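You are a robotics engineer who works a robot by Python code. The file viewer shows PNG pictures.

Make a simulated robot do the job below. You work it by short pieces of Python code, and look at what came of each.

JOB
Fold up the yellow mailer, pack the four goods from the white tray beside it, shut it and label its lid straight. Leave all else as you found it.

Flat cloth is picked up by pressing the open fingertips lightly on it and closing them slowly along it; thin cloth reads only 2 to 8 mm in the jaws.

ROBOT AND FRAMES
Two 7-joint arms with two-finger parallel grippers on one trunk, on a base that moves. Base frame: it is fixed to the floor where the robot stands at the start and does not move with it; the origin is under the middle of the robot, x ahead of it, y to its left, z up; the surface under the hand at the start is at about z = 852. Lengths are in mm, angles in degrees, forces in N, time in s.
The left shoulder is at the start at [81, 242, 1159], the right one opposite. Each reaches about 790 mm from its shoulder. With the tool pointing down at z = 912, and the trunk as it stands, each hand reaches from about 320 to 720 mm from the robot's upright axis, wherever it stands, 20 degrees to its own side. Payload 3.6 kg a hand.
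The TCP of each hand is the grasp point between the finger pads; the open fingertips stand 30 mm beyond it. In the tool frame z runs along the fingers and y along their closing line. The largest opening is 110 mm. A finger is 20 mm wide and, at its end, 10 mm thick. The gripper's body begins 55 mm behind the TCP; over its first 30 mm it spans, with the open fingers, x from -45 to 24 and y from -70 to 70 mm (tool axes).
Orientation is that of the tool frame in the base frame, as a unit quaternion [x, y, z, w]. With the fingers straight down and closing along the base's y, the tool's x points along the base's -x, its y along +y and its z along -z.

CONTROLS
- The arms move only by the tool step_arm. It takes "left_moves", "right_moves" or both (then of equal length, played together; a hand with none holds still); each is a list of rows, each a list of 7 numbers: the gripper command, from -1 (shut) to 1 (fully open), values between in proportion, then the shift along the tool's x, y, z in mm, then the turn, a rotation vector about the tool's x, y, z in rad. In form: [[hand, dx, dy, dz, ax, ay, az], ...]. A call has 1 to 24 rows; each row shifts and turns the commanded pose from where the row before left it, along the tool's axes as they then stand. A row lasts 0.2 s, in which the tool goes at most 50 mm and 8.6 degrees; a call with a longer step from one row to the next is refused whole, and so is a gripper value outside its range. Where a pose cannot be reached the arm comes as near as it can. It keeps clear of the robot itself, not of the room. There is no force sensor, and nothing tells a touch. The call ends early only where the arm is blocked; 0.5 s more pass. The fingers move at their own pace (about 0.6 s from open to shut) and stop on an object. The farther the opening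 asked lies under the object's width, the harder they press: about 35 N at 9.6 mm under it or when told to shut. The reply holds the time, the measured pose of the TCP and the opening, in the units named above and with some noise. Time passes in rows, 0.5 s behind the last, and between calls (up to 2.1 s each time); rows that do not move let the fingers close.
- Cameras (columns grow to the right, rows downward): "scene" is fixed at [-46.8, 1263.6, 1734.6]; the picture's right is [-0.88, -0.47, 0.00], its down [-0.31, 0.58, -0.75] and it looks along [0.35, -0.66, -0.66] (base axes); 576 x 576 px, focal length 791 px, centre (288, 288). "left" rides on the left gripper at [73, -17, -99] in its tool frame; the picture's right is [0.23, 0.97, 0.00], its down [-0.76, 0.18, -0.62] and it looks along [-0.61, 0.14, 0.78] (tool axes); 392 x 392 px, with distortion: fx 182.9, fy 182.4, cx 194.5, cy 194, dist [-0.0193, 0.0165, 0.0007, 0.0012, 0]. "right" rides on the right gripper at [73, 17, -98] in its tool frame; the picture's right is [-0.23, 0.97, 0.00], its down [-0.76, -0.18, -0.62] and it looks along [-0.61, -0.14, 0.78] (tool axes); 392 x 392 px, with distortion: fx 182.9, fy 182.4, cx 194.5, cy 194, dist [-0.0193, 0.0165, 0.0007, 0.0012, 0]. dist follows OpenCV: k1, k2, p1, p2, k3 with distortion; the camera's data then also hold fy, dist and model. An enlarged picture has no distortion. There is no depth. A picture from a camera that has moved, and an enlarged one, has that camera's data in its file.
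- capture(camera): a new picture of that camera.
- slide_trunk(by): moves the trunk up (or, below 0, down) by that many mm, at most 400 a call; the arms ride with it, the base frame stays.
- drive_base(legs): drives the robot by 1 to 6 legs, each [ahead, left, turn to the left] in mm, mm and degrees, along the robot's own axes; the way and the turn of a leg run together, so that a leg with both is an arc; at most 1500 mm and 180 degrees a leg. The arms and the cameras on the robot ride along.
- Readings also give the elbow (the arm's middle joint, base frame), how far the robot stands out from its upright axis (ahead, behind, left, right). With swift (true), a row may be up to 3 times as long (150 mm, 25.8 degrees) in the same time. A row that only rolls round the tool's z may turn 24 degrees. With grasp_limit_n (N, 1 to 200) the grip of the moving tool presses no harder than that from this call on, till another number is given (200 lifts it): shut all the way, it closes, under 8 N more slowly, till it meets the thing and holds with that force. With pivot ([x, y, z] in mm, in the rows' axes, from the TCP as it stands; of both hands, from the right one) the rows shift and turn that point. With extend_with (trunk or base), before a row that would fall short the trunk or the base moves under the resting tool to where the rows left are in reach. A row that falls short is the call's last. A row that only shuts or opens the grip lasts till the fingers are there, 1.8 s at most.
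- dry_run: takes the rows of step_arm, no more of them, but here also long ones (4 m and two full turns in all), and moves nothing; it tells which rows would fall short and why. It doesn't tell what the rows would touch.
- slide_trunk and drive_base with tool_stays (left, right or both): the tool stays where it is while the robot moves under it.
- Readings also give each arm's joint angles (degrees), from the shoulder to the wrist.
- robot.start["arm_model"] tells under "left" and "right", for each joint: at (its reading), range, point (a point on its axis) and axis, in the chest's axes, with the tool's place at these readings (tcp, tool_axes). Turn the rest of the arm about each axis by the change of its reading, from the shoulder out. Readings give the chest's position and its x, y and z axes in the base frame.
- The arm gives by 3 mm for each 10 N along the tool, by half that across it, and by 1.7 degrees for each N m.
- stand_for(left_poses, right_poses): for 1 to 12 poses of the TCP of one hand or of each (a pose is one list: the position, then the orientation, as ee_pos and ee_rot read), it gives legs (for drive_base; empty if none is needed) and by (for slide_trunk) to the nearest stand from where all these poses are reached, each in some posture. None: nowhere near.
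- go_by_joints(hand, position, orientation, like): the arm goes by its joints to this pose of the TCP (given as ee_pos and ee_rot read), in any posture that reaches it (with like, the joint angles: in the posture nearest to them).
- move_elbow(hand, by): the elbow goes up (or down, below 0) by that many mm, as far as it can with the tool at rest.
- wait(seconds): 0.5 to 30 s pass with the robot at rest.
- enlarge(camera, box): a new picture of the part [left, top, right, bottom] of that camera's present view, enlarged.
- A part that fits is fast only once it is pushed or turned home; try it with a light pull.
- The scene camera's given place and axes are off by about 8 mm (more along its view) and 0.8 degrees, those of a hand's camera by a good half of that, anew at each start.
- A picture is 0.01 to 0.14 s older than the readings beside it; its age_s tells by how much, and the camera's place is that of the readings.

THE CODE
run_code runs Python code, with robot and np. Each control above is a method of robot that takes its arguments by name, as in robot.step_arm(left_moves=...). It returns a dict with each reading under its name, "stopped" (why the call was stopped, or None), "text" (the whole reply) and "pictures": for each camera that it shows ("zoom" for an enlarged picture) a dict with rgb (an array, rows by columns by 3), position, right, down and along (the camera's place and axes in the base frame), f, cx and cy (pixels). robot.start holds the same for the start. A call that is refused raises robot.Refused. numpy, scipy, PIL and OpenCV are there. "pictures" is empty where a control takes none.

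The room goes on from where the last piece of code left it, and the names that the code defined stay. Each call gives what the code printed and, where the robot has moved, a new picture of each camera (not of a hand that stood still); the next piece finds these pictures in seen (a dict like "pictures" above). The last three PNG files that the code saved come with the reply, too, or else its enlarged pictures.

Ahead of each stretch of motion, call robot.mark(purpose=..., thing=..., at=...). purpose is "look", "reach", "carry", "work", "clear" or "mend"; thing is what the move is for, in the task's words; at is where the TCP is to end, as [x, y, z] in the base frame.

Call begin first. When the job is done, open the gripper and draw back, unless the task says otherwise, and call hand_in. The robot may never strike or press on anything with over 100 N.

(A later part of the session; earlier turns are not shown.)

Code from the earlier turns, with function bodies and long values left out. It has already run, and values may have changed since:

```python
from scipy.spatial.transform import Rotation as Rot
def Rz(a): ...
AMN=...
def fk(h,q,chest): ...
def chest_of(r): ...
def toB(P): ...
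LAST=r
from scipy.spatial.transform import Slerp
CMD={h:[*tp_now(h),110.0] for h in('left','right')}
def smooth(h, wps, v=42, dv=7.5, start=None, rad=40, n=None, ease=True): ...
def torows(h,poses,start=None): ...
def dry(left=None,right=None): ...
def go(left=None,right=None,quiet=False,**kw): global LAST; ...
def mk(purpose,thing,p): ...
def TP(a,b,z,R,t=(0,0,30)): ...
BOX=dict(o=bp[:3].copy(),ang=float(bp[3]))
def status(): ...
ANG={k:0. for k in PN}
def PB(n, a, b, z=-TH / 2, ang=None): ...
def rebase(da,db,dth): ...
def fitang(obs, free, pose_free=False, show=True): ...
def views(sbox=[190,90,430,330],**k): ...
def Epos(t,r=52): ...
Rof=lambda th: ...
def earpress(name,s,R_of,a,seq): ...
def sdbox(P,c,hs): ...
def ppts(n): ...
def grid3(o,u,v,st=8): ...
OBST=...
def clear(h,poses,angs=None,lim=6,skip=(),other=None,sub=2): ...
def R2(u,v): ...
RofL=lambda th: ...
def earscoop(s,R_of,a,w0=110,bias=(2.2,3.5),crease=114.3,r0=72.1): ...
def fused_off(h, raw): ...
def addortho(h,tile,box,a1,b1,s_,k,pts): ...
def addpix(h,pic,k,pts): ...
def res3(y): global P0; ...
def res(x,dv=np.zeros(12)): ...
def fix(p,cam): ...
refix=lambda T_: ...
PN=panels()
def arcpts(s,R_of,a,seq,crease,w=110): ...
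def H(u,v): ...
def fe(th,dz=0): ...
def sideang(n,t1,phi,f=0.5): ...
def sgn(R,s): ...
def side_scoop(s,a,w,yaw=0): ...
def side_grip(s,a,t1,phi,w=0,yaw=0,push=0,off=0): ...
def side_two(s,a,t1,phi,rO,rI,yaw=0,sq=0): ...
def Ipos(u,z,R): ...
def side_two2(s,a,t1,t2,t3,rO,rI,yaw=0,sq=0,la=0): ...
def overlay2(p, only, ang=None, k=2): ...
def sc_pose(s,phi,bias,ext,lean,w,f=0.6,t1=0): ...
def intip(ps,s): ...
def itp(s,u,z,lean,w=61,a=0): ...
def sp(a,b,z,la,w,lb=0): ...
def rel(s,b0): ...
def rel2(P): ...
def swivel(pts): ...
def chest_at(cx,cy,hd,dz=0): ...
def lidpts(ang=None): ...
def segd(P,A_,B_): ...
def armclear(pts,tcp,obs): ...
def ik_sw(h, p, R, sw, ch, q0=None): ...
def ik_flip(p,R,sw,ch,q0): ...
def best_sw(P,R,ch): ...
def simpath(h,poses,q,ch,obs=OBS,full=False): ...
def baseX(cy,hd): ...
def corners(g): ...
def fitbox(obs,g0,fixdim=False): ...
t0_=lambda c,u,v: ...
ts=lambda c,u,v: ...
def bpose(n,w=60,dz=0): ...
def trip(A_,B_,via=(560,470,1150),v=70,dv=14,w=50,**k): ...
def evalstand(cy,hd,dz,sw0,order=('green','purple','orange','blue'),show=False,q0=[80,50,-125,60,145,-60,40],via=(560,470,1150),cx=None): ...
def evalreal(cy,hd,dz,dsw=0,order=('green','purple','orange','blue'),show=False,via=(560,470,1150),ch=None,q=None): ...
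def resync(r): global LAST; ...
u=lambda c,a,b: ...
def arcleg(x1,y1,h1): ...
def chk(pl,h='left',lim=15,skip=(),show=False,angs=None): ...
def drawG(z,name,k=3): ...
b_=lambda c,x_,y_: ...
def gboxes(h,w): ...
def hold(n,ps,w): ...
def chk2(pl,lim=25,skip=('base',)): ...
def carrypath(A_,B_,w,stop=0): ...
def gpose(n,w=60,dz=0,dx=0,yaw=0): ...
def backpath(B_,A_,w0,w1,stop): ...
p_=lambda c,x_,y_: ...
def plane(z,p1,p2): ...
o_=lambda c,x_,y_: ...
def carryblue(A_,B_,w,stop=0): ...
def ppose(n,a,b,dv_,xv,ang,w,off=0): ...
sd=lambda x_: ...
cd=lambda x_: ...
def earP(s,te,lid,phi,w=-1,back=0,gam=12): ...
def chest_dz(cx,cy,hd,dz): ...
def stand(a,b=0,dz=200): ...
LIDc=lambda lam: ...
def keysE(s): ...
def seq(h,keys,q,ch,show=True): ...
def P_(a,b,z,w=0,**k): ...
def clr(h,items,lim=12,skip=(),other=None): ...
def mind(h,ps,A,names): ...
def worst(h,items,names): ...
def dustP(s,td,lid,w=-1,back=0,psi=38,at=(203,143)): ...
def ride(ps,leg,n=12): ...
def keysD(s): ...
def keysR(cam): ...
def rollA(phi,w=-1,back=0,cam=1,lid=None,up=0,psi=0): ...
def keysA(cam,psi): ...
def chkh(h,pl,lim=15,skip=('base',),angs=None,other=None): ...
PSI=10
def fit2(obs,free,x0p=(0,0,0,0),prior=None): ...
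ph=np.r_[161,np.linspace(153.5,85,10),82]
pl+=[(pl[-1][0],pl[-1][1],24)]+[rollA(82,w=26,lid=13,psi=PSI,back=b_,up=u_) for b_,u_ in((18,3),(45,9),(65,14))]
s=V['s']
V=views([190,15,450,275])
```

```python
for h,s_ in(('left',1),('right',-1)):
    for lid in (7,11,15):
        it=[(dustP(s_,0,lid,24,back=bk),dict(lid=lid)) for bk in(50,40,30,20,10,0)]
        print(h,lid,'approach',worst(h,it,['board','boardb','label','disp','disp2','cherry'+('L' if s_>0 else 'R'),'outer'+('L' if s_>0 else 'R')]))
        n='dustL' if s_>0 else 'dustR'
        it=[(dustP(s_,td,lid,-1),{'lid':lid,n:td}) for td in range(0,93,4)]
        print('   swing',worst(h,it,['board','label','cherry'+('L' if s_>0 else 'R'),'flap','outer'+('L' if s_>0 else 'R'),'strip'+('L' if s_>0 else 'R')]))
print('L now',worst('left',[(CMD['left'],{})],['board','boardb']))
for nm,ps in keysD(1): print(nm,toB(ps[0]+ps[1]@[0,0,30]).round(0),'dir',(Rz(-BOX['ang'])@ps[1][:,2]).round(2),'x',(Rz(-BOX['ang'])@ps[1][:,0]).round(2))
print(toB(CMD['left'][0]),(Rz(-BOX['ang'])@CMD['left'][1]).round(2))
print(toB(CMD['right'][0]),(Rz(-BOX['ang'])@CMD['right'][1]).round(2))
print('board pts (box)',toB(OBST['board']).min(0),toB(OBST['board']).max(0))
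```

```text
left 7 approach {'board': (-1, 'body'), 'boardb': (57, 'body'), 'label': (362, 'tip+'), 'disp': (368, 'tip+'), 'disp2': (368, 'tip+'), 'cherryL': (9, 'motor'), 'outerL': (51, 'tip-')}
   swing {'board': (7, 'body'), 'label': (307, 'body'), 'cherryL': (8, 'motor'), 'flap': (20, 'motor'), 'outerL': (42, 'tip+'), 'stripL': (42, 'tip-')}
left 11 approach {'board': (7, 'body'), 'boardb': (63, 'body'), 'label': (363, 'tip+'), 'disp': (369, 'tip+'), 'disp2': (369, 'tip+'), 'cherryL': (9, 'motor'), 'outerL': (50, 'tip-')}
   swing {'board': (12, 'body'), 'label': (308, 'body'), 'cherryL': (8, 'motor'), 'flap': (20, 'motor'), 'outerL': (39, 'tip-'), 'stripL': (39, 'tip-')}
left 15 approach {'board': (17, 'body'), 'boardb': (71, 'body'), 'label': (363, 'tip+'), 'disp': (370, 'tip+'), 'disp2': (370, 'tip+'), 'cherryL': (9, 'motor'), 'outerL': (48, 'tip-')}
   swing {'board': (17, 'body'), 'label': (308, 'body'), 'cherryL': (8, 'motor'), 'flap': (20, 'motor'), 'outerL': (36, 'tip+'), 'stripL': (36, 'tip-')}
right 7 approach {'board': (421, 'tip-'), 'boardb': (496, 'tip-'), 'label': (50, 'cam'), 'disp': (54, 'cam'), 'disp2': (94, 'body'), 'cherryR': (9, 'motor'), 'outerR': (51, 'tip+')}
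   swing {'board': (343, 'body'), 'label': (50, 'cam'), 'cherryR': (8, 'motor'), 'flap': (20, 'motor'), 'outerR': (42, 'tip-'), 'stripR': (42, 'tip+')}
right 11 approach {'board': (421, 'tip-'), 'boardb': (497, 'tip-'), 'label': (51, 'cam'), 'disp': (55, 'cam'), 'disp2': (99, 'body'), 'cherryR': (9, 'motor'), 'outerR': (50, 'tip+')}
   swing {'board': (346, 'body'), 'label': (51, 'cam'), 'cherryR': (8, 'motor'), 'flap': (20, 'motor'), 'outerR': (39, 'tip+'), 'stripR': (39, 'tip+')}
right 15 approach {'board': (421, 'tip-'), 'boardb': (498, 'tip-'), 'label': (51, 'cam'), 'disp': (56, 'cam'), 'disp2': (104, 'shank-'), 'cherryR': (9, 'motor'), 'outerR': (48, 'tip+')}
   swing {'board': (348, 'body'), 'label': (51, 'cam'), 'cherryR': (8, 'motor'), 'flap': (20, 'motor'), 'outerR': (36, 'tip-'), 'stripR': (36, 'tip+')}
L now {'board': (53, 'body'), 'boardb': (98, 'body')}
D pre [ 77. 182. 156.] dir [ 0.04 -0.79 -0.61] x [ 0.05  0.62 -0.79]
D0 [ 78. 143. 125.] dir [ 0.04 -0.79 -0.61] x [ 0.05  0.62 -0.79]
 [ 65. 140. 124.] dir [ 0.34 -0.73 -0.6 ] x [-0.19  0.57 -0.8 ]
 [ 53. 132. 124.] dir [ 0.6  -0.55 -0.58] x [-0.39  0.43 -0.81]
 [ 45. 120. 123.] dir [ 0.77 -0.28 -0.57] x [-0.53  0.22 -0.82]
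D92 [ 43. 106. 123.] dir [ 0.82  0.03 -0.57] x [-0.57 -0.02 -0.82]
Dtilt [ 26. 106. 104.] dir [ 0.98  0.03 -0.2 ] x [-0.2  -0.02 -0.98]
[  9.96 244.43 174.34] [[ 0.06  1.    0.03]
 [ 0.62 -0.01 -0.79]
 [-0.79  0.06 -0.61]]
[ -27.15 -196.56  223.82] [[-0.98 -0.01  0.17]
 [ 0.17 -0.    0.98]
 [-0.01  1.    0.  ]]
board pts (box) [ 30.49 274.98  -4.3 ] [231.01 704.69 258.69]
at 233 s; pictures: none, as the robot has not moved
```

```python
def depth(lid,back=85.5):
    A=dict(ANG,lid=lid,back=back,dustL=90); poly=np.array(PN['dustL'][3],float); pts=np.vstack([np.linspace(u,v,20) for u,v in zip(poly,poly[1:])])
    W=np.array([PB('dustL',a,b,ang=A) for a,b in pts]); W=W[W[:,0]<70]; i=W[:,2].argmin(); ins=W[W[:,2]<73.2]
    return round(73.2-W[i,2],1),(ins[:,0].min().round() if len(ins) else None)
print({l:depth(l) for l in(25,31,35,38,42,45,50)})
def dustS(s,td,lid,slip=0,w=-1,back=0,**k):
    p,R,_=dustP(s,td,lid,w,0,**k); c=p+R@[0,0,16]; R2_=dustP(s,td,lid-slip,w,0,**k)[1]
    return (c-R2_@[0,0,16+back],R2_,w)
for psi,at in[(38,(203,143)),(38,(205,147)),(42,(200,147)),(34,(210,147)),(38,(208,150))]:
    it=[(dustP(1,td,15,-1,psi=psi,at=at),{'lid':15,'dustL':td}) for td in range(0,93,4)]
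    print(psi,at,worst('left',it,['cherryL','flap','board']))
    for lid,slip in[(31,0),(35,0),(38,0),(38,5),(42,7),(42,10),(45,10)]:
        A={'lid':lid,'dustL':92,'dustR':92}
        wl=worst('left',[(dustS(1,92,lid,slip,w,bk,psi=psi,at=at),A) for w,bk in((-1,0),(12,0),(12,15),(12,30))],['bench','stripL','outerL','front','flap','cherryL'])
        wr=worst('right',[(dustS(-1,92,lid,slip,w,bk,psi=psi,at=at),A) for w,bk in((-1,0),(12,0),(12,15),(12,30))],['bench','front'])
        print('   ',lid,slip,{k:'%d %s'%v for k,v in wl.items()},wr)
```

```text
{25: (np.float64(0.8), np.float64(64.0)), 31: (np.float64(2.1), np.float64(50.0)), 35: (np.float64(3.5), np.float64(41.0)), 38: (np.float64(4.9), np.float64(32.0)), 42: (np.float64(6.7), np.float64(17.0)), 45: (np.float64(8.1), np.float64(6.0)), 50: (np.float64(11.2), np.float64(-11.0))}
38 (203, 143) {'cherryL': (8, 'motor'), 'flap': (20, 'motor'), 'board': (17, 'body')}
    31 0 {'bench': '31 cam', 'stripL': '21 tip+', 'outerL': '21 tip+', 'front': '23 cam', 'flap': '20 motor', 'cherryL': '23 motor'} {'bench': (31, 'cam'), 'front': (23, 'cam')}
    35 0 {'bench': '18 cam', 'stripL': '14 body', 'outerL': '14 body', 'front': '19 body', 'flap': '20 motor', 'cherryL': '23 motor'} {'bench': (17, 'cam'), 'front': (19, 'body')}
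    38 0 {'bench': '8 cam', 'stripL': '7 body', 'outerL': '6 body', 'front': '11 body', 'flap': '20 motor', 'cherryL': '23 motor'} {'bench': (8, 'cam'), 'front': (11, 'body')}
    38 5 {'bench': '18 cam', 'stripL': '12 tip+', 'outerL': '12 tip+', 'front': '18 body', 'flap': '12 motor', 'cherryL': '15 motor'} {'bench': (18, 'cam'), 'front': (18, 'body')}
    42 7 {'bench': '9 cam', 'stripL': '5 body', 'outerL': '5 body', 'front': '10 body', 'flap': '9 motor', 'cherryL': '12 motor'} {'bench': (9, 'cam'), 'front': (10, 'body')}
    42 10 {'bench': '16 cam', 'stripL': '7 tip+', 'outerL': '7 tip+', 'front': '14 body', 'flap': '4 motor', 'cherryL': '8 motor'} {'bench': (15, 'cam'), 'front': (14, 'body')}
    45 10 {'bench': '5 cam', 'stripL': '1 body', 'outerL': '1 body', 'front': '6 body', 'flap': '4 motor', 'cherryL': '8 motor'} {'bench': (5, 'cam'), 'front': (6, 'body')}
38 (205, 147) {'cherryL': (9, 'motor'), 'flap': (21, 'motor'), 'board': (16, 'body')}
    31 0 {'bench': '32 cam', 'stripL': '21 tip+', 'outerL': '21 tip+', 'front': '27 cam', 'flap': '21 motor', 'cherryL': '24 motor'} {'bench': (31, 'cam'), 'front': (27, 'cam')}
    35 0 {'bench': '18 cam', 'stripL': '14 body', 'outerL': '14 body', 'front': '18 body', 'flap': '21 motor', 'cherryL': '24 motor'} {'bench': (18, 'cam'), 'front': (18, 'body')}
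    38 0 {'bench': '7 cam', 'stripL': '6 body', 'outerL': '6 body', 'front': '10 body', 'flap': '21 motor', 'cherryL': '24 motor'} {'bench': (7, 'cam'), 'front': (10, 'body')}
    38 5 {'bench': '18 cam', 'stripL': '12 tip+', 'outerL': '12 tip+', 'front': '17 body', 'flap': '14 motor', 'cherryL': '17 motor'} {'bench': (18, 'cam'), 'front': (17, 'body')}
    42 7 {'bench': '9 cam', 'stripL': '4 body', 'outerL': '4 body', 'front': '9 body', 'flap': '11 motor', 'cherryL': '14 motor'} {'bench': (8, 'cam'), 'front': (9, 'body')}
    42 10 {'bench': '15 cam', 'stripL': '6 tip+', 'outerL': '6 tip+', 'front': '13 body', 'flap': '6 motor', 'cherryL': '9 motor'} {'bench': (14, 'cam'), 'front': (13, 'body')}
    45 10 {'bench': '5 cam', 'stripL': '0 body', 'outerL': '0 body', 'front': '4 body', 'flap': '6 motor', 'cherryL': '9 motor'} {'bench': (4, 'cam'), 'front': (4, 'body')}
42 (200, 147) {'cherryL': (7, 'motor'), 'flap': (18, 'motor'), 'board': (20, 'body')}
    31 0 {'bench': '37 cam', 'stripL': '16 tip+', 'outerL': '16 tip+', 'front': '27 cam', 'flap': '18 motor', 'cherryL': '21 motor'} {'bench': (36, 'cam'), 'front': (27, 'cam')}
    35 0 {'bench': '23 cam', 'stripL': '12 tip+', 'outerL': '12 tip+', 'front': '21 body', 'flap': '18 motor', 'cherryL': '21 motor'} {'bench': (23, 'cam'), 'front': (21, 'body')}
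    38 0 {'bench': '13 cam', 'stripL': '8 body', 'outerL': '8 body', 'front': '13 body', 'flap': '18 motor', 'cherryL': '21 motor'} {'bench': (13, 'cam'), 'front': (13, 'body')}
    38 5 {'bench': '24 cam', 'stripL': '8 tip+', 'outerL': '8 tip+', 'front': '20 body', 'flap': '10 motor', 'cherryL': '13 motor'} {'bench': (23, 'cam'), 'front': (20, 'body')}
    42 7 {'bench': '14 cam', 'stripL': '3 tip+', 'outerL': '3 tip+', 'front': '12 body', 'flap': '7 motor', 'cherryL': '10 motor'} {'bench': (13, 'cam'), 'front': (12, 'body')}
    42 10 {'bench': '21 cam', 'stripL': '2 tip+', 'outerL': '2 tip+', 'front': '16 body', 'flap': '2 motor', 'cherryL': '5 motor'} {'bench': (20, 'cam'), 'front': (16, 'body')}
    45 10 {'bench': '10 cam', 'stripL': '-1 tip+', 'outerL': '-1 tip+', 'front': '8 body', 'flap': '2 motor', 'cherryL': '5 motor'} {'bench': (9, 'cam'), 'front': (8, 'body')}
34 (210, 147) {'cherryL': (13, 'motor'), 'flap': (23, 'motor'), 'board': (12, 'body')}
    31 0 {'bench': '26 cam', 'stripL': '23 body', 'outerL': '23 body', 'front': '27 cam', 'flap': '23 motor', 'cherryL': '27 motor'} {'bench': (26, 'cam'), 'front': (27, 'cam')}
    35 0 {'bench': '13 cam', 'stripL': '12 body', 'outerL': '12 body', 'front': '16 body', 'flap': '23 motor', 'cherryL': '27 motor'} {'bench': (12, 'cam'), 'front': (16, 'body')}
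    38 0 {'bench': '3 cam', 'stripL': '4 body', 'outerL': '4 body', 'front': '7 body', 'flap': '23 motor', 'cherryL': '27 motor'} {'bench': (2, 'cam'), 'front': (7, 'body')}
    38 5 {'bench': '13 cam', 'stripL': '10 body', 'outerL': '10 body', 'front': '14 body', 'flap': '17 motor', 'cherryL': '20 motor'} {'bench': (13, 'cam'), 'front': (14, 'body')}
    42 7 {'bench': '3 cam', 'stripL': '2 body', 'outerL': '2 body', 'front': '6 body', 'flap': '14 motor', 'cherryL': '17 motor'} {'bench': (3, 'cam'), 'front': (6, 'body')}
    42 10 {'bench': '10 cam', 'stripL': '6 body', 'outerL': '6 body', 'front': '10 body', 'flap': '10 motor', 'cherryL': '13 motor'} {'bench': (9, 'cam'), 'front': (10, 'body')}
    45 10 {'bench': '-1 cam', 'stripL': '0 body', 'outerL': '-2 body', 'front': '1 body', 'flap': '10 motor', 'cherryL': '13 motor'} {'bench': (-1, 'cam'), 'front': (1, 'body')}
38 (208, 150) {'cherryL': (9, 'motor'), 'flap': (20, 'motor'), 'board': (17, 'body')}
    31 0 {'bench': '33 cam', 'stripL': '22 tip+', 'outerL': '22 tip+', 'front': '30 body', 'flap': '20 motor', 'cherryL': '24 motor'} {'bench': (32, 'cam'), 'front': (30, 'body')}
    35 0 {'bench': '19 cam', 'stripL': '15 body', 'outerL': '15 body', 'front': '19 body', 'flap': '20 motor', 'cherryL': '24 motor'} {'bench': (19, 'cam'), 'front': (19, 'body')}
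    38 0 {'bench': '8 cam', 'stripL': '7 body', 'outerL': '7 body', 'front': '11 body', 'flap': '20 motor', 'cherryL': '24 motor'} {'bench': (8, 'cam'), 'front': (11, 'body')}
    38 5 {'bench': '19 cam', 'stripL': '13 tip+', 'outerL': '13 tip+', 'front': '17 body', 'flap': '13 motor', 'cherryL': '17 motor'} {'bench': (18, 'cam'), 'front': (17, 'body')}
    42 7 {'bench': '9 cam', 'stripL': '6 body', 'outerL': '5 body', 'front': '9 body', 'flap': '11 motor', 'cherryL': '14 motor'} {'bench': (8, 'cam'), 'front': (9, 'body')}
    42 10 {'bench': '16 cam', 'stripL': '7 tip+', 'outerL': '7 tip+', 'front': '12 body', 'flap': '6 motor', 'cherryL': '10 motor'} {'bench': (14, 'cam'), 'front': (12, 'body')}
    45 10 {'bench': '5 cam', 'stripL': '3 tip+', 'outerL': '0 body', 'front': '4 body', 'flap': '6 motor', 'cherryL': '10 motor'} {'bench': (4, 'cam'), 'front': (4, 'body')}
at 233 s; pictures: none, as the robot has not moved
```

```python
KD=dict(psi=38,at=(205,147))
ch=chest_of(LAST)
def shift(ps,da=0,db=0,dz=0,w=None): return (ps[0]+Rz(BOX['ang'])@np.array([da,db,dz],float),ps[1],ps[2] if w is None else w)
def kD(s): return [('D pre',dustP(s,0,7,back=45,**KD)),('D0',dustP(s,0,7,**KD)),('D15',dustP(s,0,15,**KD))]+[('D%d'%t if t in(46,92) else '',dustP(s,t,15,**KD)) for t in(23,46,69,92)]+[('Dtilt',dustS(s,92,39,5,**KD)),('Dout',dustS(s,92,39,5,back=60,**KD))]
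for h,s_ in(('right',-1),('left',1)):
    q0=np.array(LAST[h+'_joint angles'],float); p,R,pts,_=fk(h,q0,ch); sw0=swivel(pts); print(h,'swivel now',round(sw0),'elbow z',pts[3][2].round(), 'ranges',AMN[h]['rg'].tolist())
    for dsw in (0,15,30,-15,-30):
        if dsw:
            q,c,pts=ik_sw(h,p,R,sw0+dsw,ch,q0)
        else: q=q0
        print(' dsw',dsw,'q',q.round(),'elbow z',pts[3][2].round())
        seq(h,kD(s_)[(0 if s_<0 else 2):],q,ch)
```

```text
-162. -100.  221.] board 382 min|j6| 67 dq 13
r Dtilt e 0.1 [-11. -15. -16. 116. -38. -26.  33.] elbow [-483. -150.   93.] wrist [-200. -100.  126.] board 383 min|j6| 26 dq 15
r Dout e 0.0 [-24. -15. -20. 125. -43. -23.  33.] elbow [-544. -145.  115.] wrist [-259.  -98.  135.] board 396 min|j6| 23 dq 6
 dsw 15 q [ 20.  44. -12. 102. 151. -75.  37.] elbow z 1030.0
r D pre e 0.0 [  50.   27.  -16.   73.  125. -120.  -30.] elbow [-204. -370.  206.] wrist [  72. -356.  290.] board 520 min|j6| 80 dq 6
r D0 e 0.0 [  48.   22.  -16.   73.  118. -116.  -33.] elbow [-205. -346.  189.] wrist [  73. -320.  263.] board 485 min|j6| 116 dq 3
r D15 e 0.0 [  42.   22.  -12.   81.  113. -112.  -38.] elbow [-227. -348.  169.] wrist [  47. -320.  260.] board 488 min|j6| 111 dq 0
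r D46 e 0.0 [ 13.  10.  -3. 119.  64. -85.  -9.] elbow [-352. -291.   87.] wrist [-104. -255.  232.] board 467 min|j6| 84 dq 10
r D92 e 0.0 [ -0. -21. -16. 123. -10. -68.  22.] elbow [-424. -117.   98.] wrist [-162. -100.  221.] board 382 min|j6| 67 dq 13
r Dtilt e 0.1 [-11. -15. -16. 116. -38. -26.  33.] elbow [-483. -150.   93.] wrist [-200. -100.  126.] board 383 min|j6| 26 dq 15
r Dout e 0.0 [-24. -15. -20. 125. -43. -23.  33.] elbow [-544. -145.  115.] wrist [-259.  -98.  135.] board 396 min|j6| 23 dq 6
 dsw 30 q [ 25.  55. -25. 102. 161. -65.  24.] elbow z 1073.0
r D pre e 0.0 [  53.   33.  -28.   73.  129. -109.  -36.] elbow [-207. -397.  226.] wrist [  72. -356.  290.] board 520 min|j6| 71 dq 6
r D0 e 0.0 [  51.   29.  -28.   73.  123. -104.  -38.] elbow [-206. -376.  209.] wrist [  73. -320.  263.] board 485 min|j6| 104 dq 3
r D15 e 0.0 [ 45.  31. -25.  81. 118. -99. -43.] elbow [-227. -384.  192.] wrist [  47. -320.  260.] board 488 min|j6| 98 dq 0
r D46 e 0.0 [ 16.  27. -16. 119.  62. -70.   1.] elbow [-343. -371.  116.] wrist [-104. -255.  232.] board 467 min|j6| 69 dq 11
r D92 e 0.0 [  3. -11. -21. 123.  -8. -75.  36.] elbow [-408. -167.   83.] wrist [-162. -100.  221.] board 382 min|j6| 71 dq 12
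r Dtilt e 0.1 [ -7.  -4. -24. 116. -44. -37.  53.] elbow [-467. -203.   80.] wrist [-200. -100.  126.] board 383 min|j6| 37 dq 15
r Dout e 0.0 [-18.  -3. -27. 125. -50. -36.  55.] elbow [-526. -205.   94.] wrist [-259.  -98.  135.] board 396 min|j6| 36 dq 5
 dsw -15 q [  20.   22.    9.  102.  140. -102.   60.] elbow z 971.0
r D pre e 0.0 [  49.   11.    8.   73.  123. -150.  -14.] elbow [-191. -299.  185.] wrist [  72. -356.  290.] board 520 min|j6| 106 dq 6
r D0 e 0.0 [  47.    3.   12.   73.  112. -148.  -20.] elbow [-195. -260.  173.] wrist [  73. -320.  263.] board 485 min|j6| 148 dq 5
r D15 e 0.0 [  43.    0.   15.   81.  108. -148.  -26.] elbow [-213. -246.  155.] wrist [  47. -320.  260.] board 488 min|j6| 147 dq 0
r D46 e 0.2 [  18.  -21.   19.  119.   62. -110.  -27.] elbow [-334. -133.  106.] wrist [-104. -255.  232.] board 467 min|j6| 110 dq 11
r D92 e 0.1 [ -0. -21. -16. 123. -10. -68.  22.] elbow [-424. -117.   98.] wrist [-162. -100.  221.] board 382 min|j6| 67 dq 13
r Dtilt e 0.1 [-11. -15. -16. 116. -38. -26.  33.] elbow [-483. -150.   93.] wrist [-200. -100.  126.] board 383 min|j6| 26 dq 15
r Dout e 0.0 [-24. -15. -20. 125. -43. -23.  33.] elbow [-544. -145.  115.] wrist [-259.  -98.  135.] board 396 min|j6| 23 dq 6
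 dsw -30 q [  22.   11.   18.  102.  140. -119.   71.] elbow z 959.0
r D pre e 0.2 [  50.    7.   14.   73.  126. -162.   -7.] elbow [-187. -279.  185.] wrist [  72. -356.  290.] board 520 min|j6| 123 dq 9
r D0 e 0.0 [  49.   -2.   20.   73.  113. -162.  -13.] elbow [-189. -233.  178.] wrist [  73. -320.  263.] board 485 min|j6| 162 dq 6
r D15 e 0.1 [  45.   -6.   24.   81.  110. -162.  -19.] elbow [-205. -215.  163.] wrist [  47. -320.  260.] board 487 min|j6| 162 dq 0
r D46 e 0.1 [  18.  -21.   19.  119.   62. -110.  -27.] elbow [-334. -134.  105.] wrist [-104. -255.  232.] board 467 min|j6| 109 dq 13
r D92 e 0.0 [ -0. -21. -16. 123. -10. -68.  22.] elbow [-424. -118.   98.] wrist [-162. -100.  221.] board 382 min|j6| 67 dq 13
r Dtilt e 0.1 [-11. -15. -16. 116. -38. -26.  33.] elbow [-483. -150.   93.] wrist [-200. -100.  126.] board 383 min|j6| 26 dq 15
r Dout e 0.0 [-24. -15. -20. 125. -43. -23.  33.] elbow [-544. -145.  114.] wrist [-259.  -98.  135.] board 396 min|j6| 23 dq 6
left swivel now 95 elbow z 1175.0 ranges [[-66.0, 170.0], [-23.0, 147.0], [-147.0, 147.0], [2.0, 144.0], [-164.0, 164.0], [-164.0, 164.0], [-172.0, 172.0]]
 dsw 0 q [ 70.  61. -72.  91. 148. -75. -57.] elbow z 1175.0
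l D15 e 0.0 [ 69.  46. -72.  82. 137. -65. -62.] elbow [-208.  454.  291.] wrist [ 47. 320. 260.] board 32 min|j6| 64 dq 4
l D46 e 0.1 [ 53.  56. -69. 119.  39. -39.  41.] elbow [-272.  489.  260.] wrist [-104.  255.  232.] board 46 min|j6| 23 dq 28
l D92 e 0.1 [  30.   23.  -55.  122.   11. -101.   91.] elbow [-284.  345.  125.] wrist [-162.  100.  221.] board 141 min|j6| 49 dq 11
l Dtilt e 0.1 [ 26.  28. -67. 115. -24. -87. 107.] elbow [-311.  367.  121.] wrist [-200.  100.  126.] board 213 min|j6| 86 dq 12
l Dout e 0.0 [ 19.  29. -70. 124. -28. -94. 107.] elbow [-346.  374.  112.] wrist [-259.   99.  135.] board 235 min|j6| 90 dq 4
 dsw 15 q [ 54.  55. -47.  91. 140. -87. -46.] elbow z 1127.0
l D15 e 0.0 [ 55.  41. -48.  82. 126. -79. -52.] elbow [-219.  433.  240.] wrist [ 47. 320. 260.] board 32 min|j6| 78 dq 5
l D46 e 0.1 [ 33.  47. -44. 119.  51. -49.  22.] elbow [-302.  463.  197.] wrist [-104.  255.  232.] board 46 min|j6| 44 dq 18
l D92 e 0.1 [ 16.   9. -38. 122.   0. -91.  67.] elbow [-346.  279.   86.] wrist [-162.  100.  221.] board 141 min|j6| 56 dq 9
l Dtilt e 0.1 [ 10.  18. -48. 115. -37. -68.  87.] elbow [-383.  321.   86.] wrist [-200.  100.  126.] board 213 min|j6| 67 dq 13
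l Dout e 0.0 [  2.  20. -51. 124. -42. -72.  88.] elbow [-426.  330.   86.] wrist [-260.   99.  135.] board 235 min|j6| 69 dq 4
 dsw 30 q [  44.   47.  -28.   91.  135. -100.  -37.] elbow z 1084.0
l D15 e 0.0 [ 47.  32. -30.  82. 118. -94. -45.] elbow [-225.  401.  200.] wrist [ 47. 320. 260.] board 32 min|j6| 93 dq 5
l D46 e 0.0 [ 19.  31. -22. 119.  59. -65.   6.] elbow [-333.  399.  130.] wrist [-104.  255.  232.] board 46 min|j6| 64 dq 12
l D92 e 0.0 [  6.  -7. -26. 122.  -8. -78.  43.] elbow [-396.  196.   80.] wrist [-162.  100.  221.] board 141 min|j6| 68 dq 11
l Dtilt e 0.2 [ -4.   1. -30. 115. -45. -45.  64.] elbow [-449.  240.   76.] wrist [-200.  100.  126.] board 213 min|j6| 45 dq 15
l Dout e 0.0 [-14.   3. -34. 124. -51. -46.  66.] elbow [-504.  246.   85.] wrist [-260.   98.  135.] board 235 min|j6| 45 dq 5
 dsw -15 q [  91.   61. -101.   91.  160.  -65.  -69.] elbow z 1224.0
l D15 e 0.0 [  87.   47. -100.   82.  154.  -53.  -76.] elbow [-194.  456.  346.] wrist [ 47. 320. 260.] board 32 min|j6| 52 dq 4
l D46 e 0.1 [ 111.   44. -142.  119.  148.   35.  -76.] elbow [-189.  451.  427.] wrist [-104.  255.  232.] board 46 min|j6| 8 dq 20
l D92 e 0.0 [ 101.   18. -132.  122.  161.  107.  -83.] elbow [-119.  324.  399.] wrist [-162.  100.  221.] board 141 min|j6| 48 dq 13
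l Dtilt e 0.0 [  92.    7. -145.  115.  127.  137.  -87.] elbow [-113.  268.  345.] wrist [-200.  100.  126.] board 213 min|j6| 115 dq 14
l Dout e 6.5 [  90.    5. -145.  124.  106.  162. -107.] elbow [-114.  261.  335.] wrist [-255.  102.  139.] board 227 min|j6| 150 dq 11
 dsw -30 q [  98.   61. -110.   92.  161.  -61.  -72.] elbow z 1240.0
l D15 e 0.0 [  91.   46. -106.   82.  159.  -51.  -80.] elbow [-190.  454.  359.] wrist [ 47. 320. 260.] board 32 min|j6| 50 dq 4
l D46 e 0.2 [ 113.   42. -145.  119.  146.   36.  -72.] elbow [-185.  445.  435.] wrist [-104.  255.  232.] board 46 min|j6| 6 dq 16
l D92 e 0.0 [ 103.   17. -134.  122.  162.  106.  -80.] elbow [-118.  317.  407.] wrist [-162.  100.  221.] board 141 min|j6| 49 dq 13
l Dtilt e 0.0 [  92.    7. -145.  115.  127.  137.  -86.] elbow [-113.  267.  346.] wrist [-200.  100.  127.] board 213 min|j6| 114 dq 15
l Dout e 6.5 [  90.    5. -145.  124.  106.  162. -107.] elbow [-114.  261.  335.] wrist [-255.  102.  139.] board 227 min|j6| 150 dq 11
at 233 s; pictures: none, as the robot has not moved
```

```python
pre=dustP(-1,0,7,26,back=48,**KD); fin=dustP(-1,0,7,26,back=0,**KD)
mk('reach','yellow mailer (right dust flap)',fin[0])
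r=robot.move_elbow(hand='right',by=90); resync(r); print(r['stopped'],r['right_joint angles'],r['right_elbow'])
R0=CMD['right'][1]; sl=Slerp([0,1],Rot.from_matrix([R0,pre[1]]))
Rm=sl([0.55]).as_matrix()[0]
w1=(TP(5,-205,178,Rm),Rm,26)
pl=smooth('right',[w1,pre,dustP(-1,0,7,26,back=36,**KD)],v=40,dv=8,rad=25)
chkh('right',pl,lim=15); dry(right=pl)
```

```text
None [26.5, 56.0, -27.5, 102.1, 163.0, -64.0, 21.6] [220.2, -322.5, 1078.9]
right rows 15 ik err 0.1 board 513 margins [ 94.  56. 118.  44.   2.  55. 135.] min|j6| 68.0 end q [  53.   33.  -28.   73.  128. -107.  -37.] elbow [-207. -394.  223.]
right close: {('dustR', 'tip-'): (9.5, 12), ('dustR', 'tip+'): (11.7, 14)}
dry 15 every row is in reach
at 234 s; pictures: scene
```

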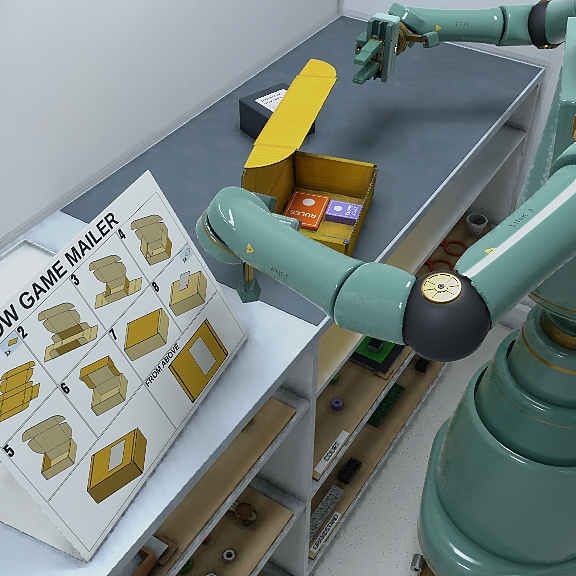

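```python
pl=smooth('right',[w1,pre,fin],v=40,dv=8,rad=22)
chkh('right',pl,lim=10); 
go(right=pl)
V=views([190,15,450,275])
```

```text
right rows 16 ik err 0.1 board 485 margins [ 94.  52. 118.  44.   2.  55. 134.] min|j6| 68.0 end q [  51.   29.  -29.   73.  123. -104.  -38.] elbow [-206. -377.  210.]
right close: {('dustR', 'tip-'): (7.8, 13), ('cherryR', 'motor'): (9.5, 15)}
left tip(box) [ 11.67 221.55 155.96] err(box) [-0.33  0.23 -0.03] rot [ 0.    0.01 -0.01] w 23.9 q [70.3, 60.6, -71.9, 90.8, 148.0, -74.8, -56.8] elbow [88.3, 665.5, 1173.9]
right tip(box) [  79.73 -145.27  125.97] err(box) [ 0.46  1.68 -1.31] rot [ 0.15 -0.07  0.23] w 25.3 q [49.0, 25.1, -21.0, 72.4, 120.5, -111.0, -35.5] elbow [320.0, -170.0, 1051.6]
at 237 s; pictures: scene, right, a.png, b.png, c.png
```

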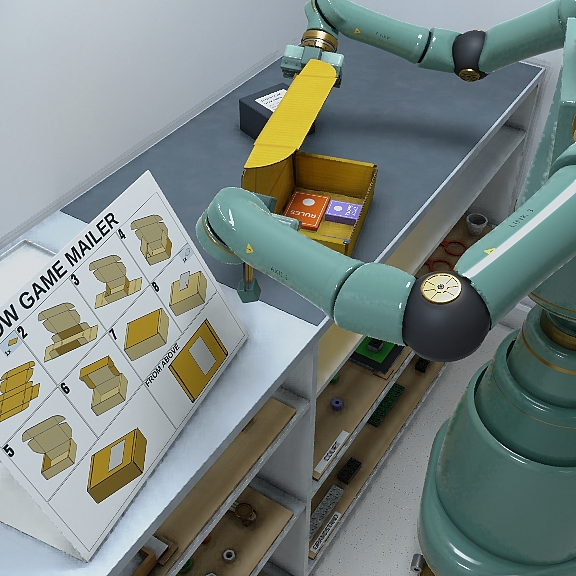

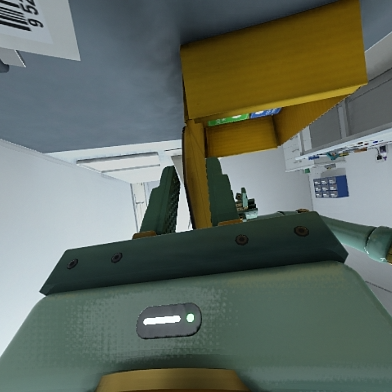

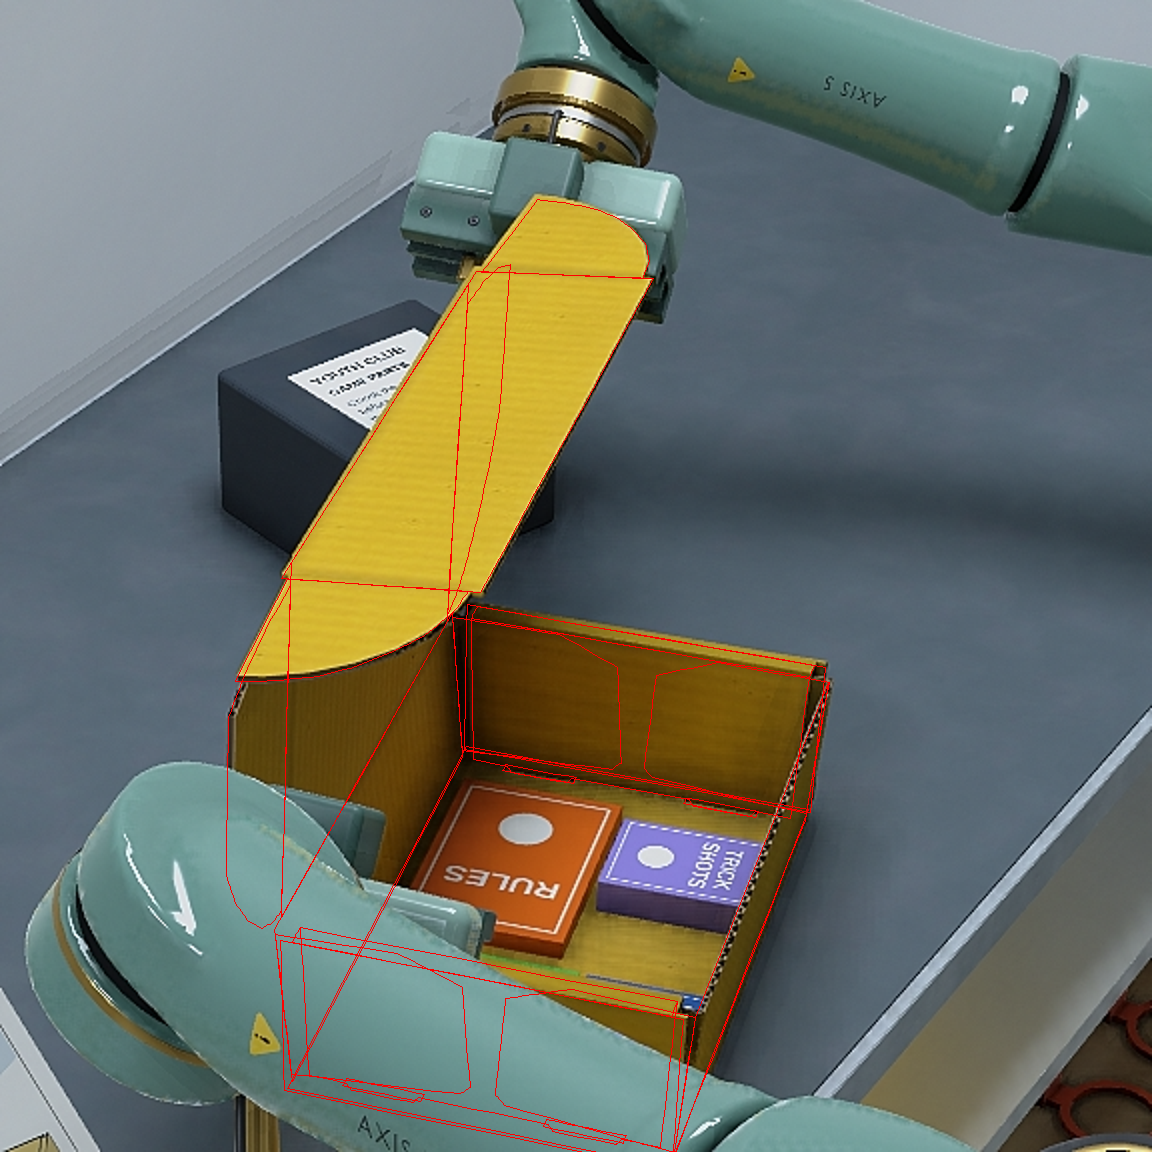

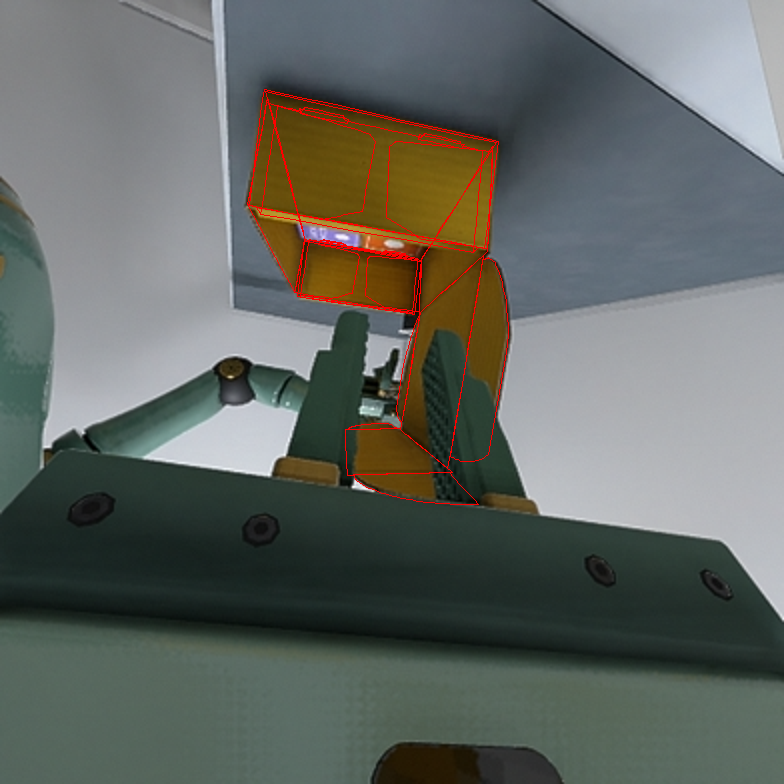

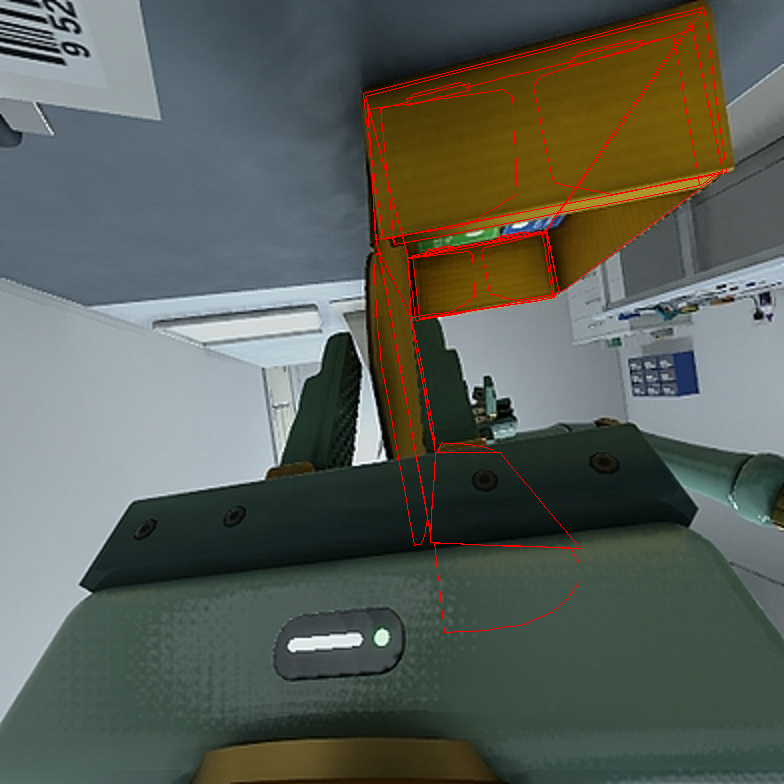

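```python
lpre=shift(dustP(1,0,15,42,back=48,**KD),da=-12); lfin=shift(dustP(1,0,15,42,back=0,**KD),da=-10)
mk('reach','yellow mailer (left dust flap)',lfin[0])
r=robot.move_elbow(hand='left',by=-65); resync(r); print(r['stopped'],r['left_joint angles'],r['left_elbow'])
CMD['right']=list(fin)
g0=shift(dustP(-1,0,7,-1,**KD),da=0.5,dz=-0.5)
plr=[g0]*3+[shift(dustP(-1,0,l,-1,**KD),dz=-0.7) for l in(9.5,12.5,15)]
pll=[tuple(CMD['left'][:2])+(42,)]*2+smooth('left',[lpre,lfin],v=25,dv=6,rad=15)
print(len(plr),len(pll))
angs=[dict(lid=7)]*3+[dict(lid=l) for l in(9.5,12.5,15)]+[dict(lid=15)]*(len(pll)-6)
chkh('left',pll,lim=30,angs=angs,skip=('base','dustL')); print(worst('left',[(p_,a_) for p_,a_ in zip(pll,angs)],['board','dustL','cherryL'])); dry(pll,plr)
print([toB(p_[0]+p_[1]@[0,0,30]).round() for p_ in pll])
```

```text
None [49.3, 52.7, -39.4, 90.8, 137.8, -91.3, -43.0] [87.3, 642.9, 1107.9]
6 8
left rows 8 ik err 0.1 board 40 margins [115.  62. 106.  53.  26.  73. 124.] min|j6| 83.0 end q [ 51.  39. -41.  85. 122. -83. -48.] elbow [-229.  430.  223.]
left close: {('board', 'body'): (23.7, 7), ('cherryL', 'motor'): (8.0, 7), ('cherryL', 'body'): (29.5, 6)}
{'board': (24, 'body'), 'dustL': (4, 'tip+'), 'cherryL': (8, 'motor')}
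dry 8 every row is in reach
[array([ 12., 222., 156.]), array([ 12., 222., 156.]), array([ 22., 213., 156.]), array([ 40., 198., 156.]), array([ 53., 182., 152.]), array([ 58., 165., 140.]), array([ 61., 152., 130.]), array([ 62., 147., 126.])]
at 238 s; pictures: scene
```

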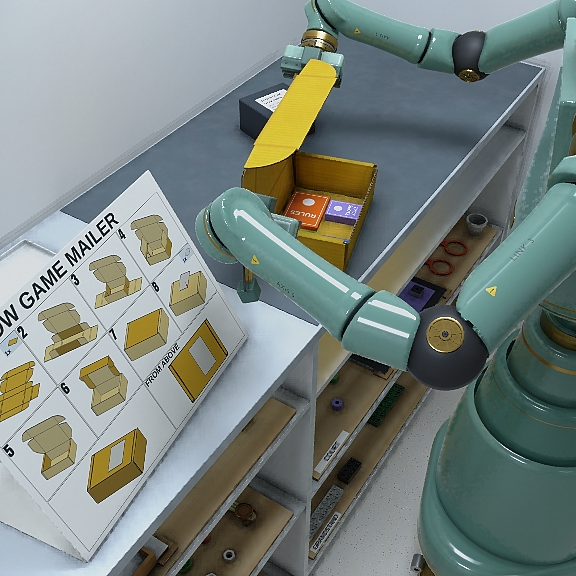

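```python
lpre=shift(dustP(1,0,15,42,back=42,**KD),da=-10)
pll=[tuple(CMD['left'][:2])+(42,)]*2+smooth('left',[lpre],v=22,dv=6,rad=15)
plr=[g0]*3+[shift(dustP(-1,0,l,-1,**KD),dz=-0.7) for l in(9.5,12.5,15)]
go(pll,plr); ANG['lid']=15
V=views([190,15,450,275])
```

```text
left tip(box) [ 55.03 180.98 150.53] err(box) [-1.6   0.86 -1.16] rot [ 0.14  0.1  -0.39] w 41.4 q [51.9, 43.8, -39.9, 86.1, 127.9, -86.8, -47.2] elbow [123.8, 614.5, 1091.3]
right tip(box) [  71.5  -145.39  124.57] err(box) [-0.01  1.56 -1.13] rot [ 0.16  0.09 -0.01] w 2.0 q [43.1, 25.8, -17.2, 80.9, 115.3, -106.2, -40.9] elbow [300.0, -178.5, 1035.6]
at 241 s; pictures: scene, right, left, a.png, b.png, c.png
```

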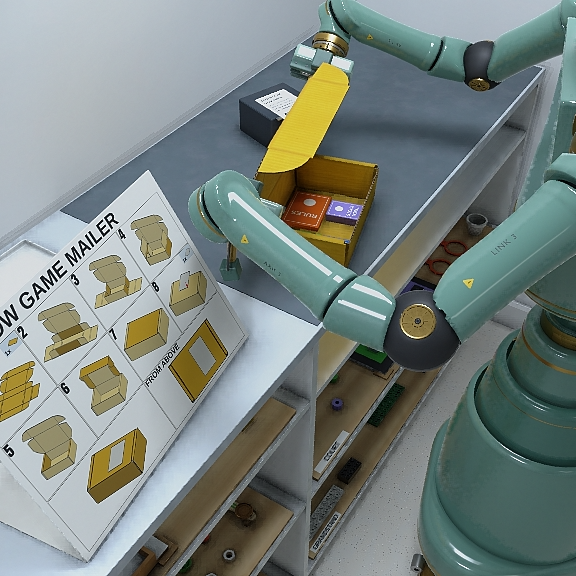

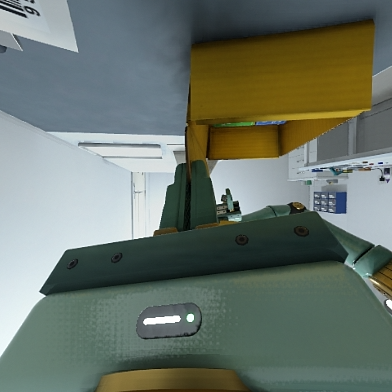

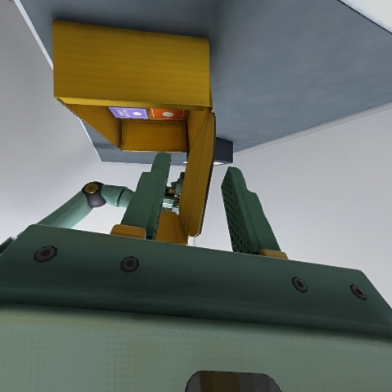

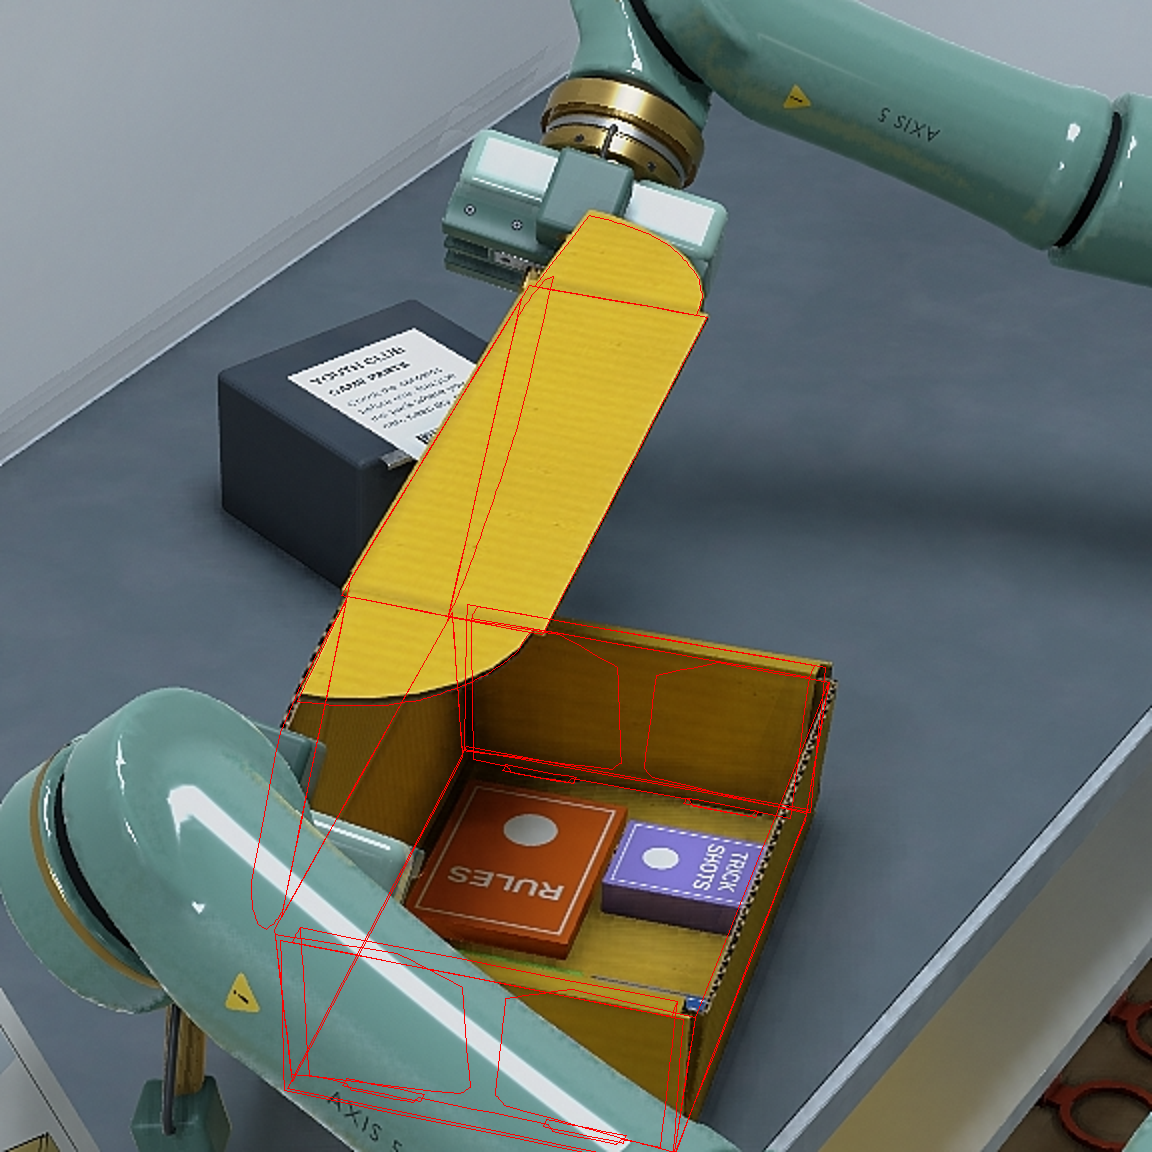

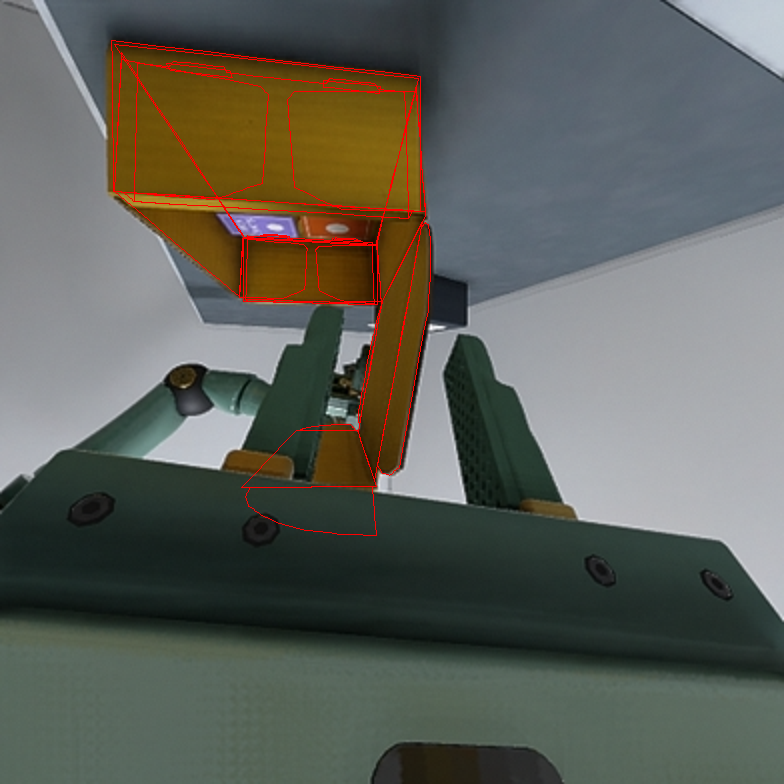

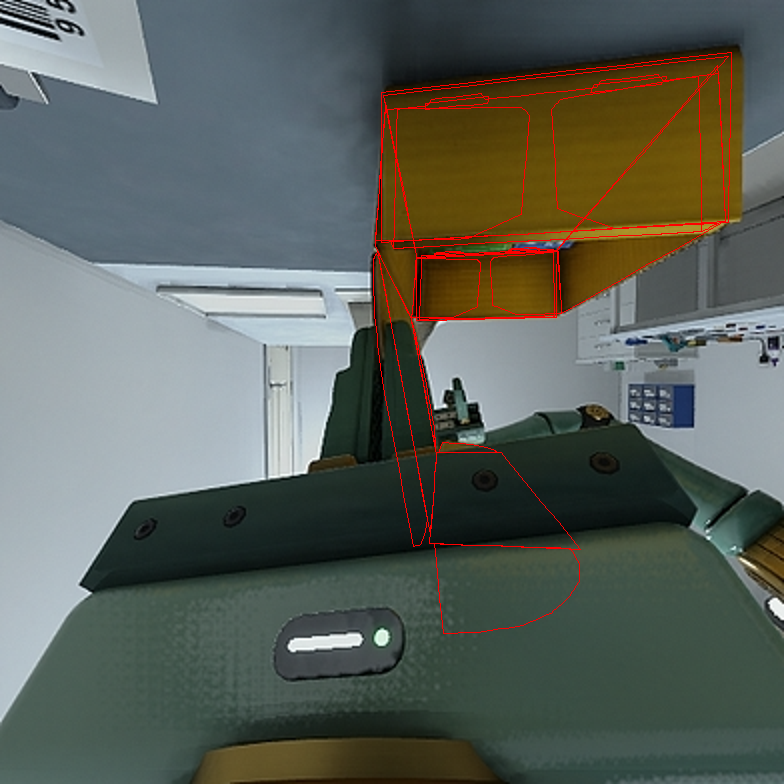

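```python
rebase(-1.2,0,-0.2)
lfin=shift(dustP(1,0,15,42,back=0,**KD),da=-10,dz=-0.7)
pll=smooth('left',[lfin],v=20,dv=6,rad=10,ease=False)+[shift(dustP(1,6,15,24,**KD),da=-6,dz=-0.7),shift(dustP(1,13,15,10,**KD),da=-1,dz=-0.7)]+[shift(dustP(1,13,15,-1,**KD),dz=-0.7)]*2
n0=len(pll)-4
rr=lambda td: shift(dustP(-1,td,15,-1,**KD),dz=-0.7)
plr=[rr(0)]*n0+[rr(4),rr(11),rr(13),rr(13)]
print(worst('left',[(p_,{}) for p_ in pll],['board','cherryL']))
mk('work','yellow mailer (dust flaps)',pll[-1][0])
go(pll,plr); ANG['dustL']=ANG['dustR']=13
V=views([190,15,450,275])
```

```text
{'board': (24, 'body'), 'cherryL': (9, 'motor')}
left tip(box) [ 60.66 145.44 123.26] err(box) [-2.05 -0.48 -0.79] rot [-0.07 -0.05 -0.31] w 2.1 q [43.8, 42.4, -39.1, 94.9, 110.0, -68.6, -39.0] elbow [105.5, 606.3, 1063.8]
right tip(box) [  62.52 -145.19  123.49] err(box) [-0.2   0.74 -0.55] rot [0.07 0.04 0.24] w 2.0 q [32.9, 26.9, -12.8, 94.8, 104.3, -94.5, -32.9] elbow [261.8, -195.0, 1005.8]
at 243 s; pictures: scene, right, left, a.png, b.png, c.png
```

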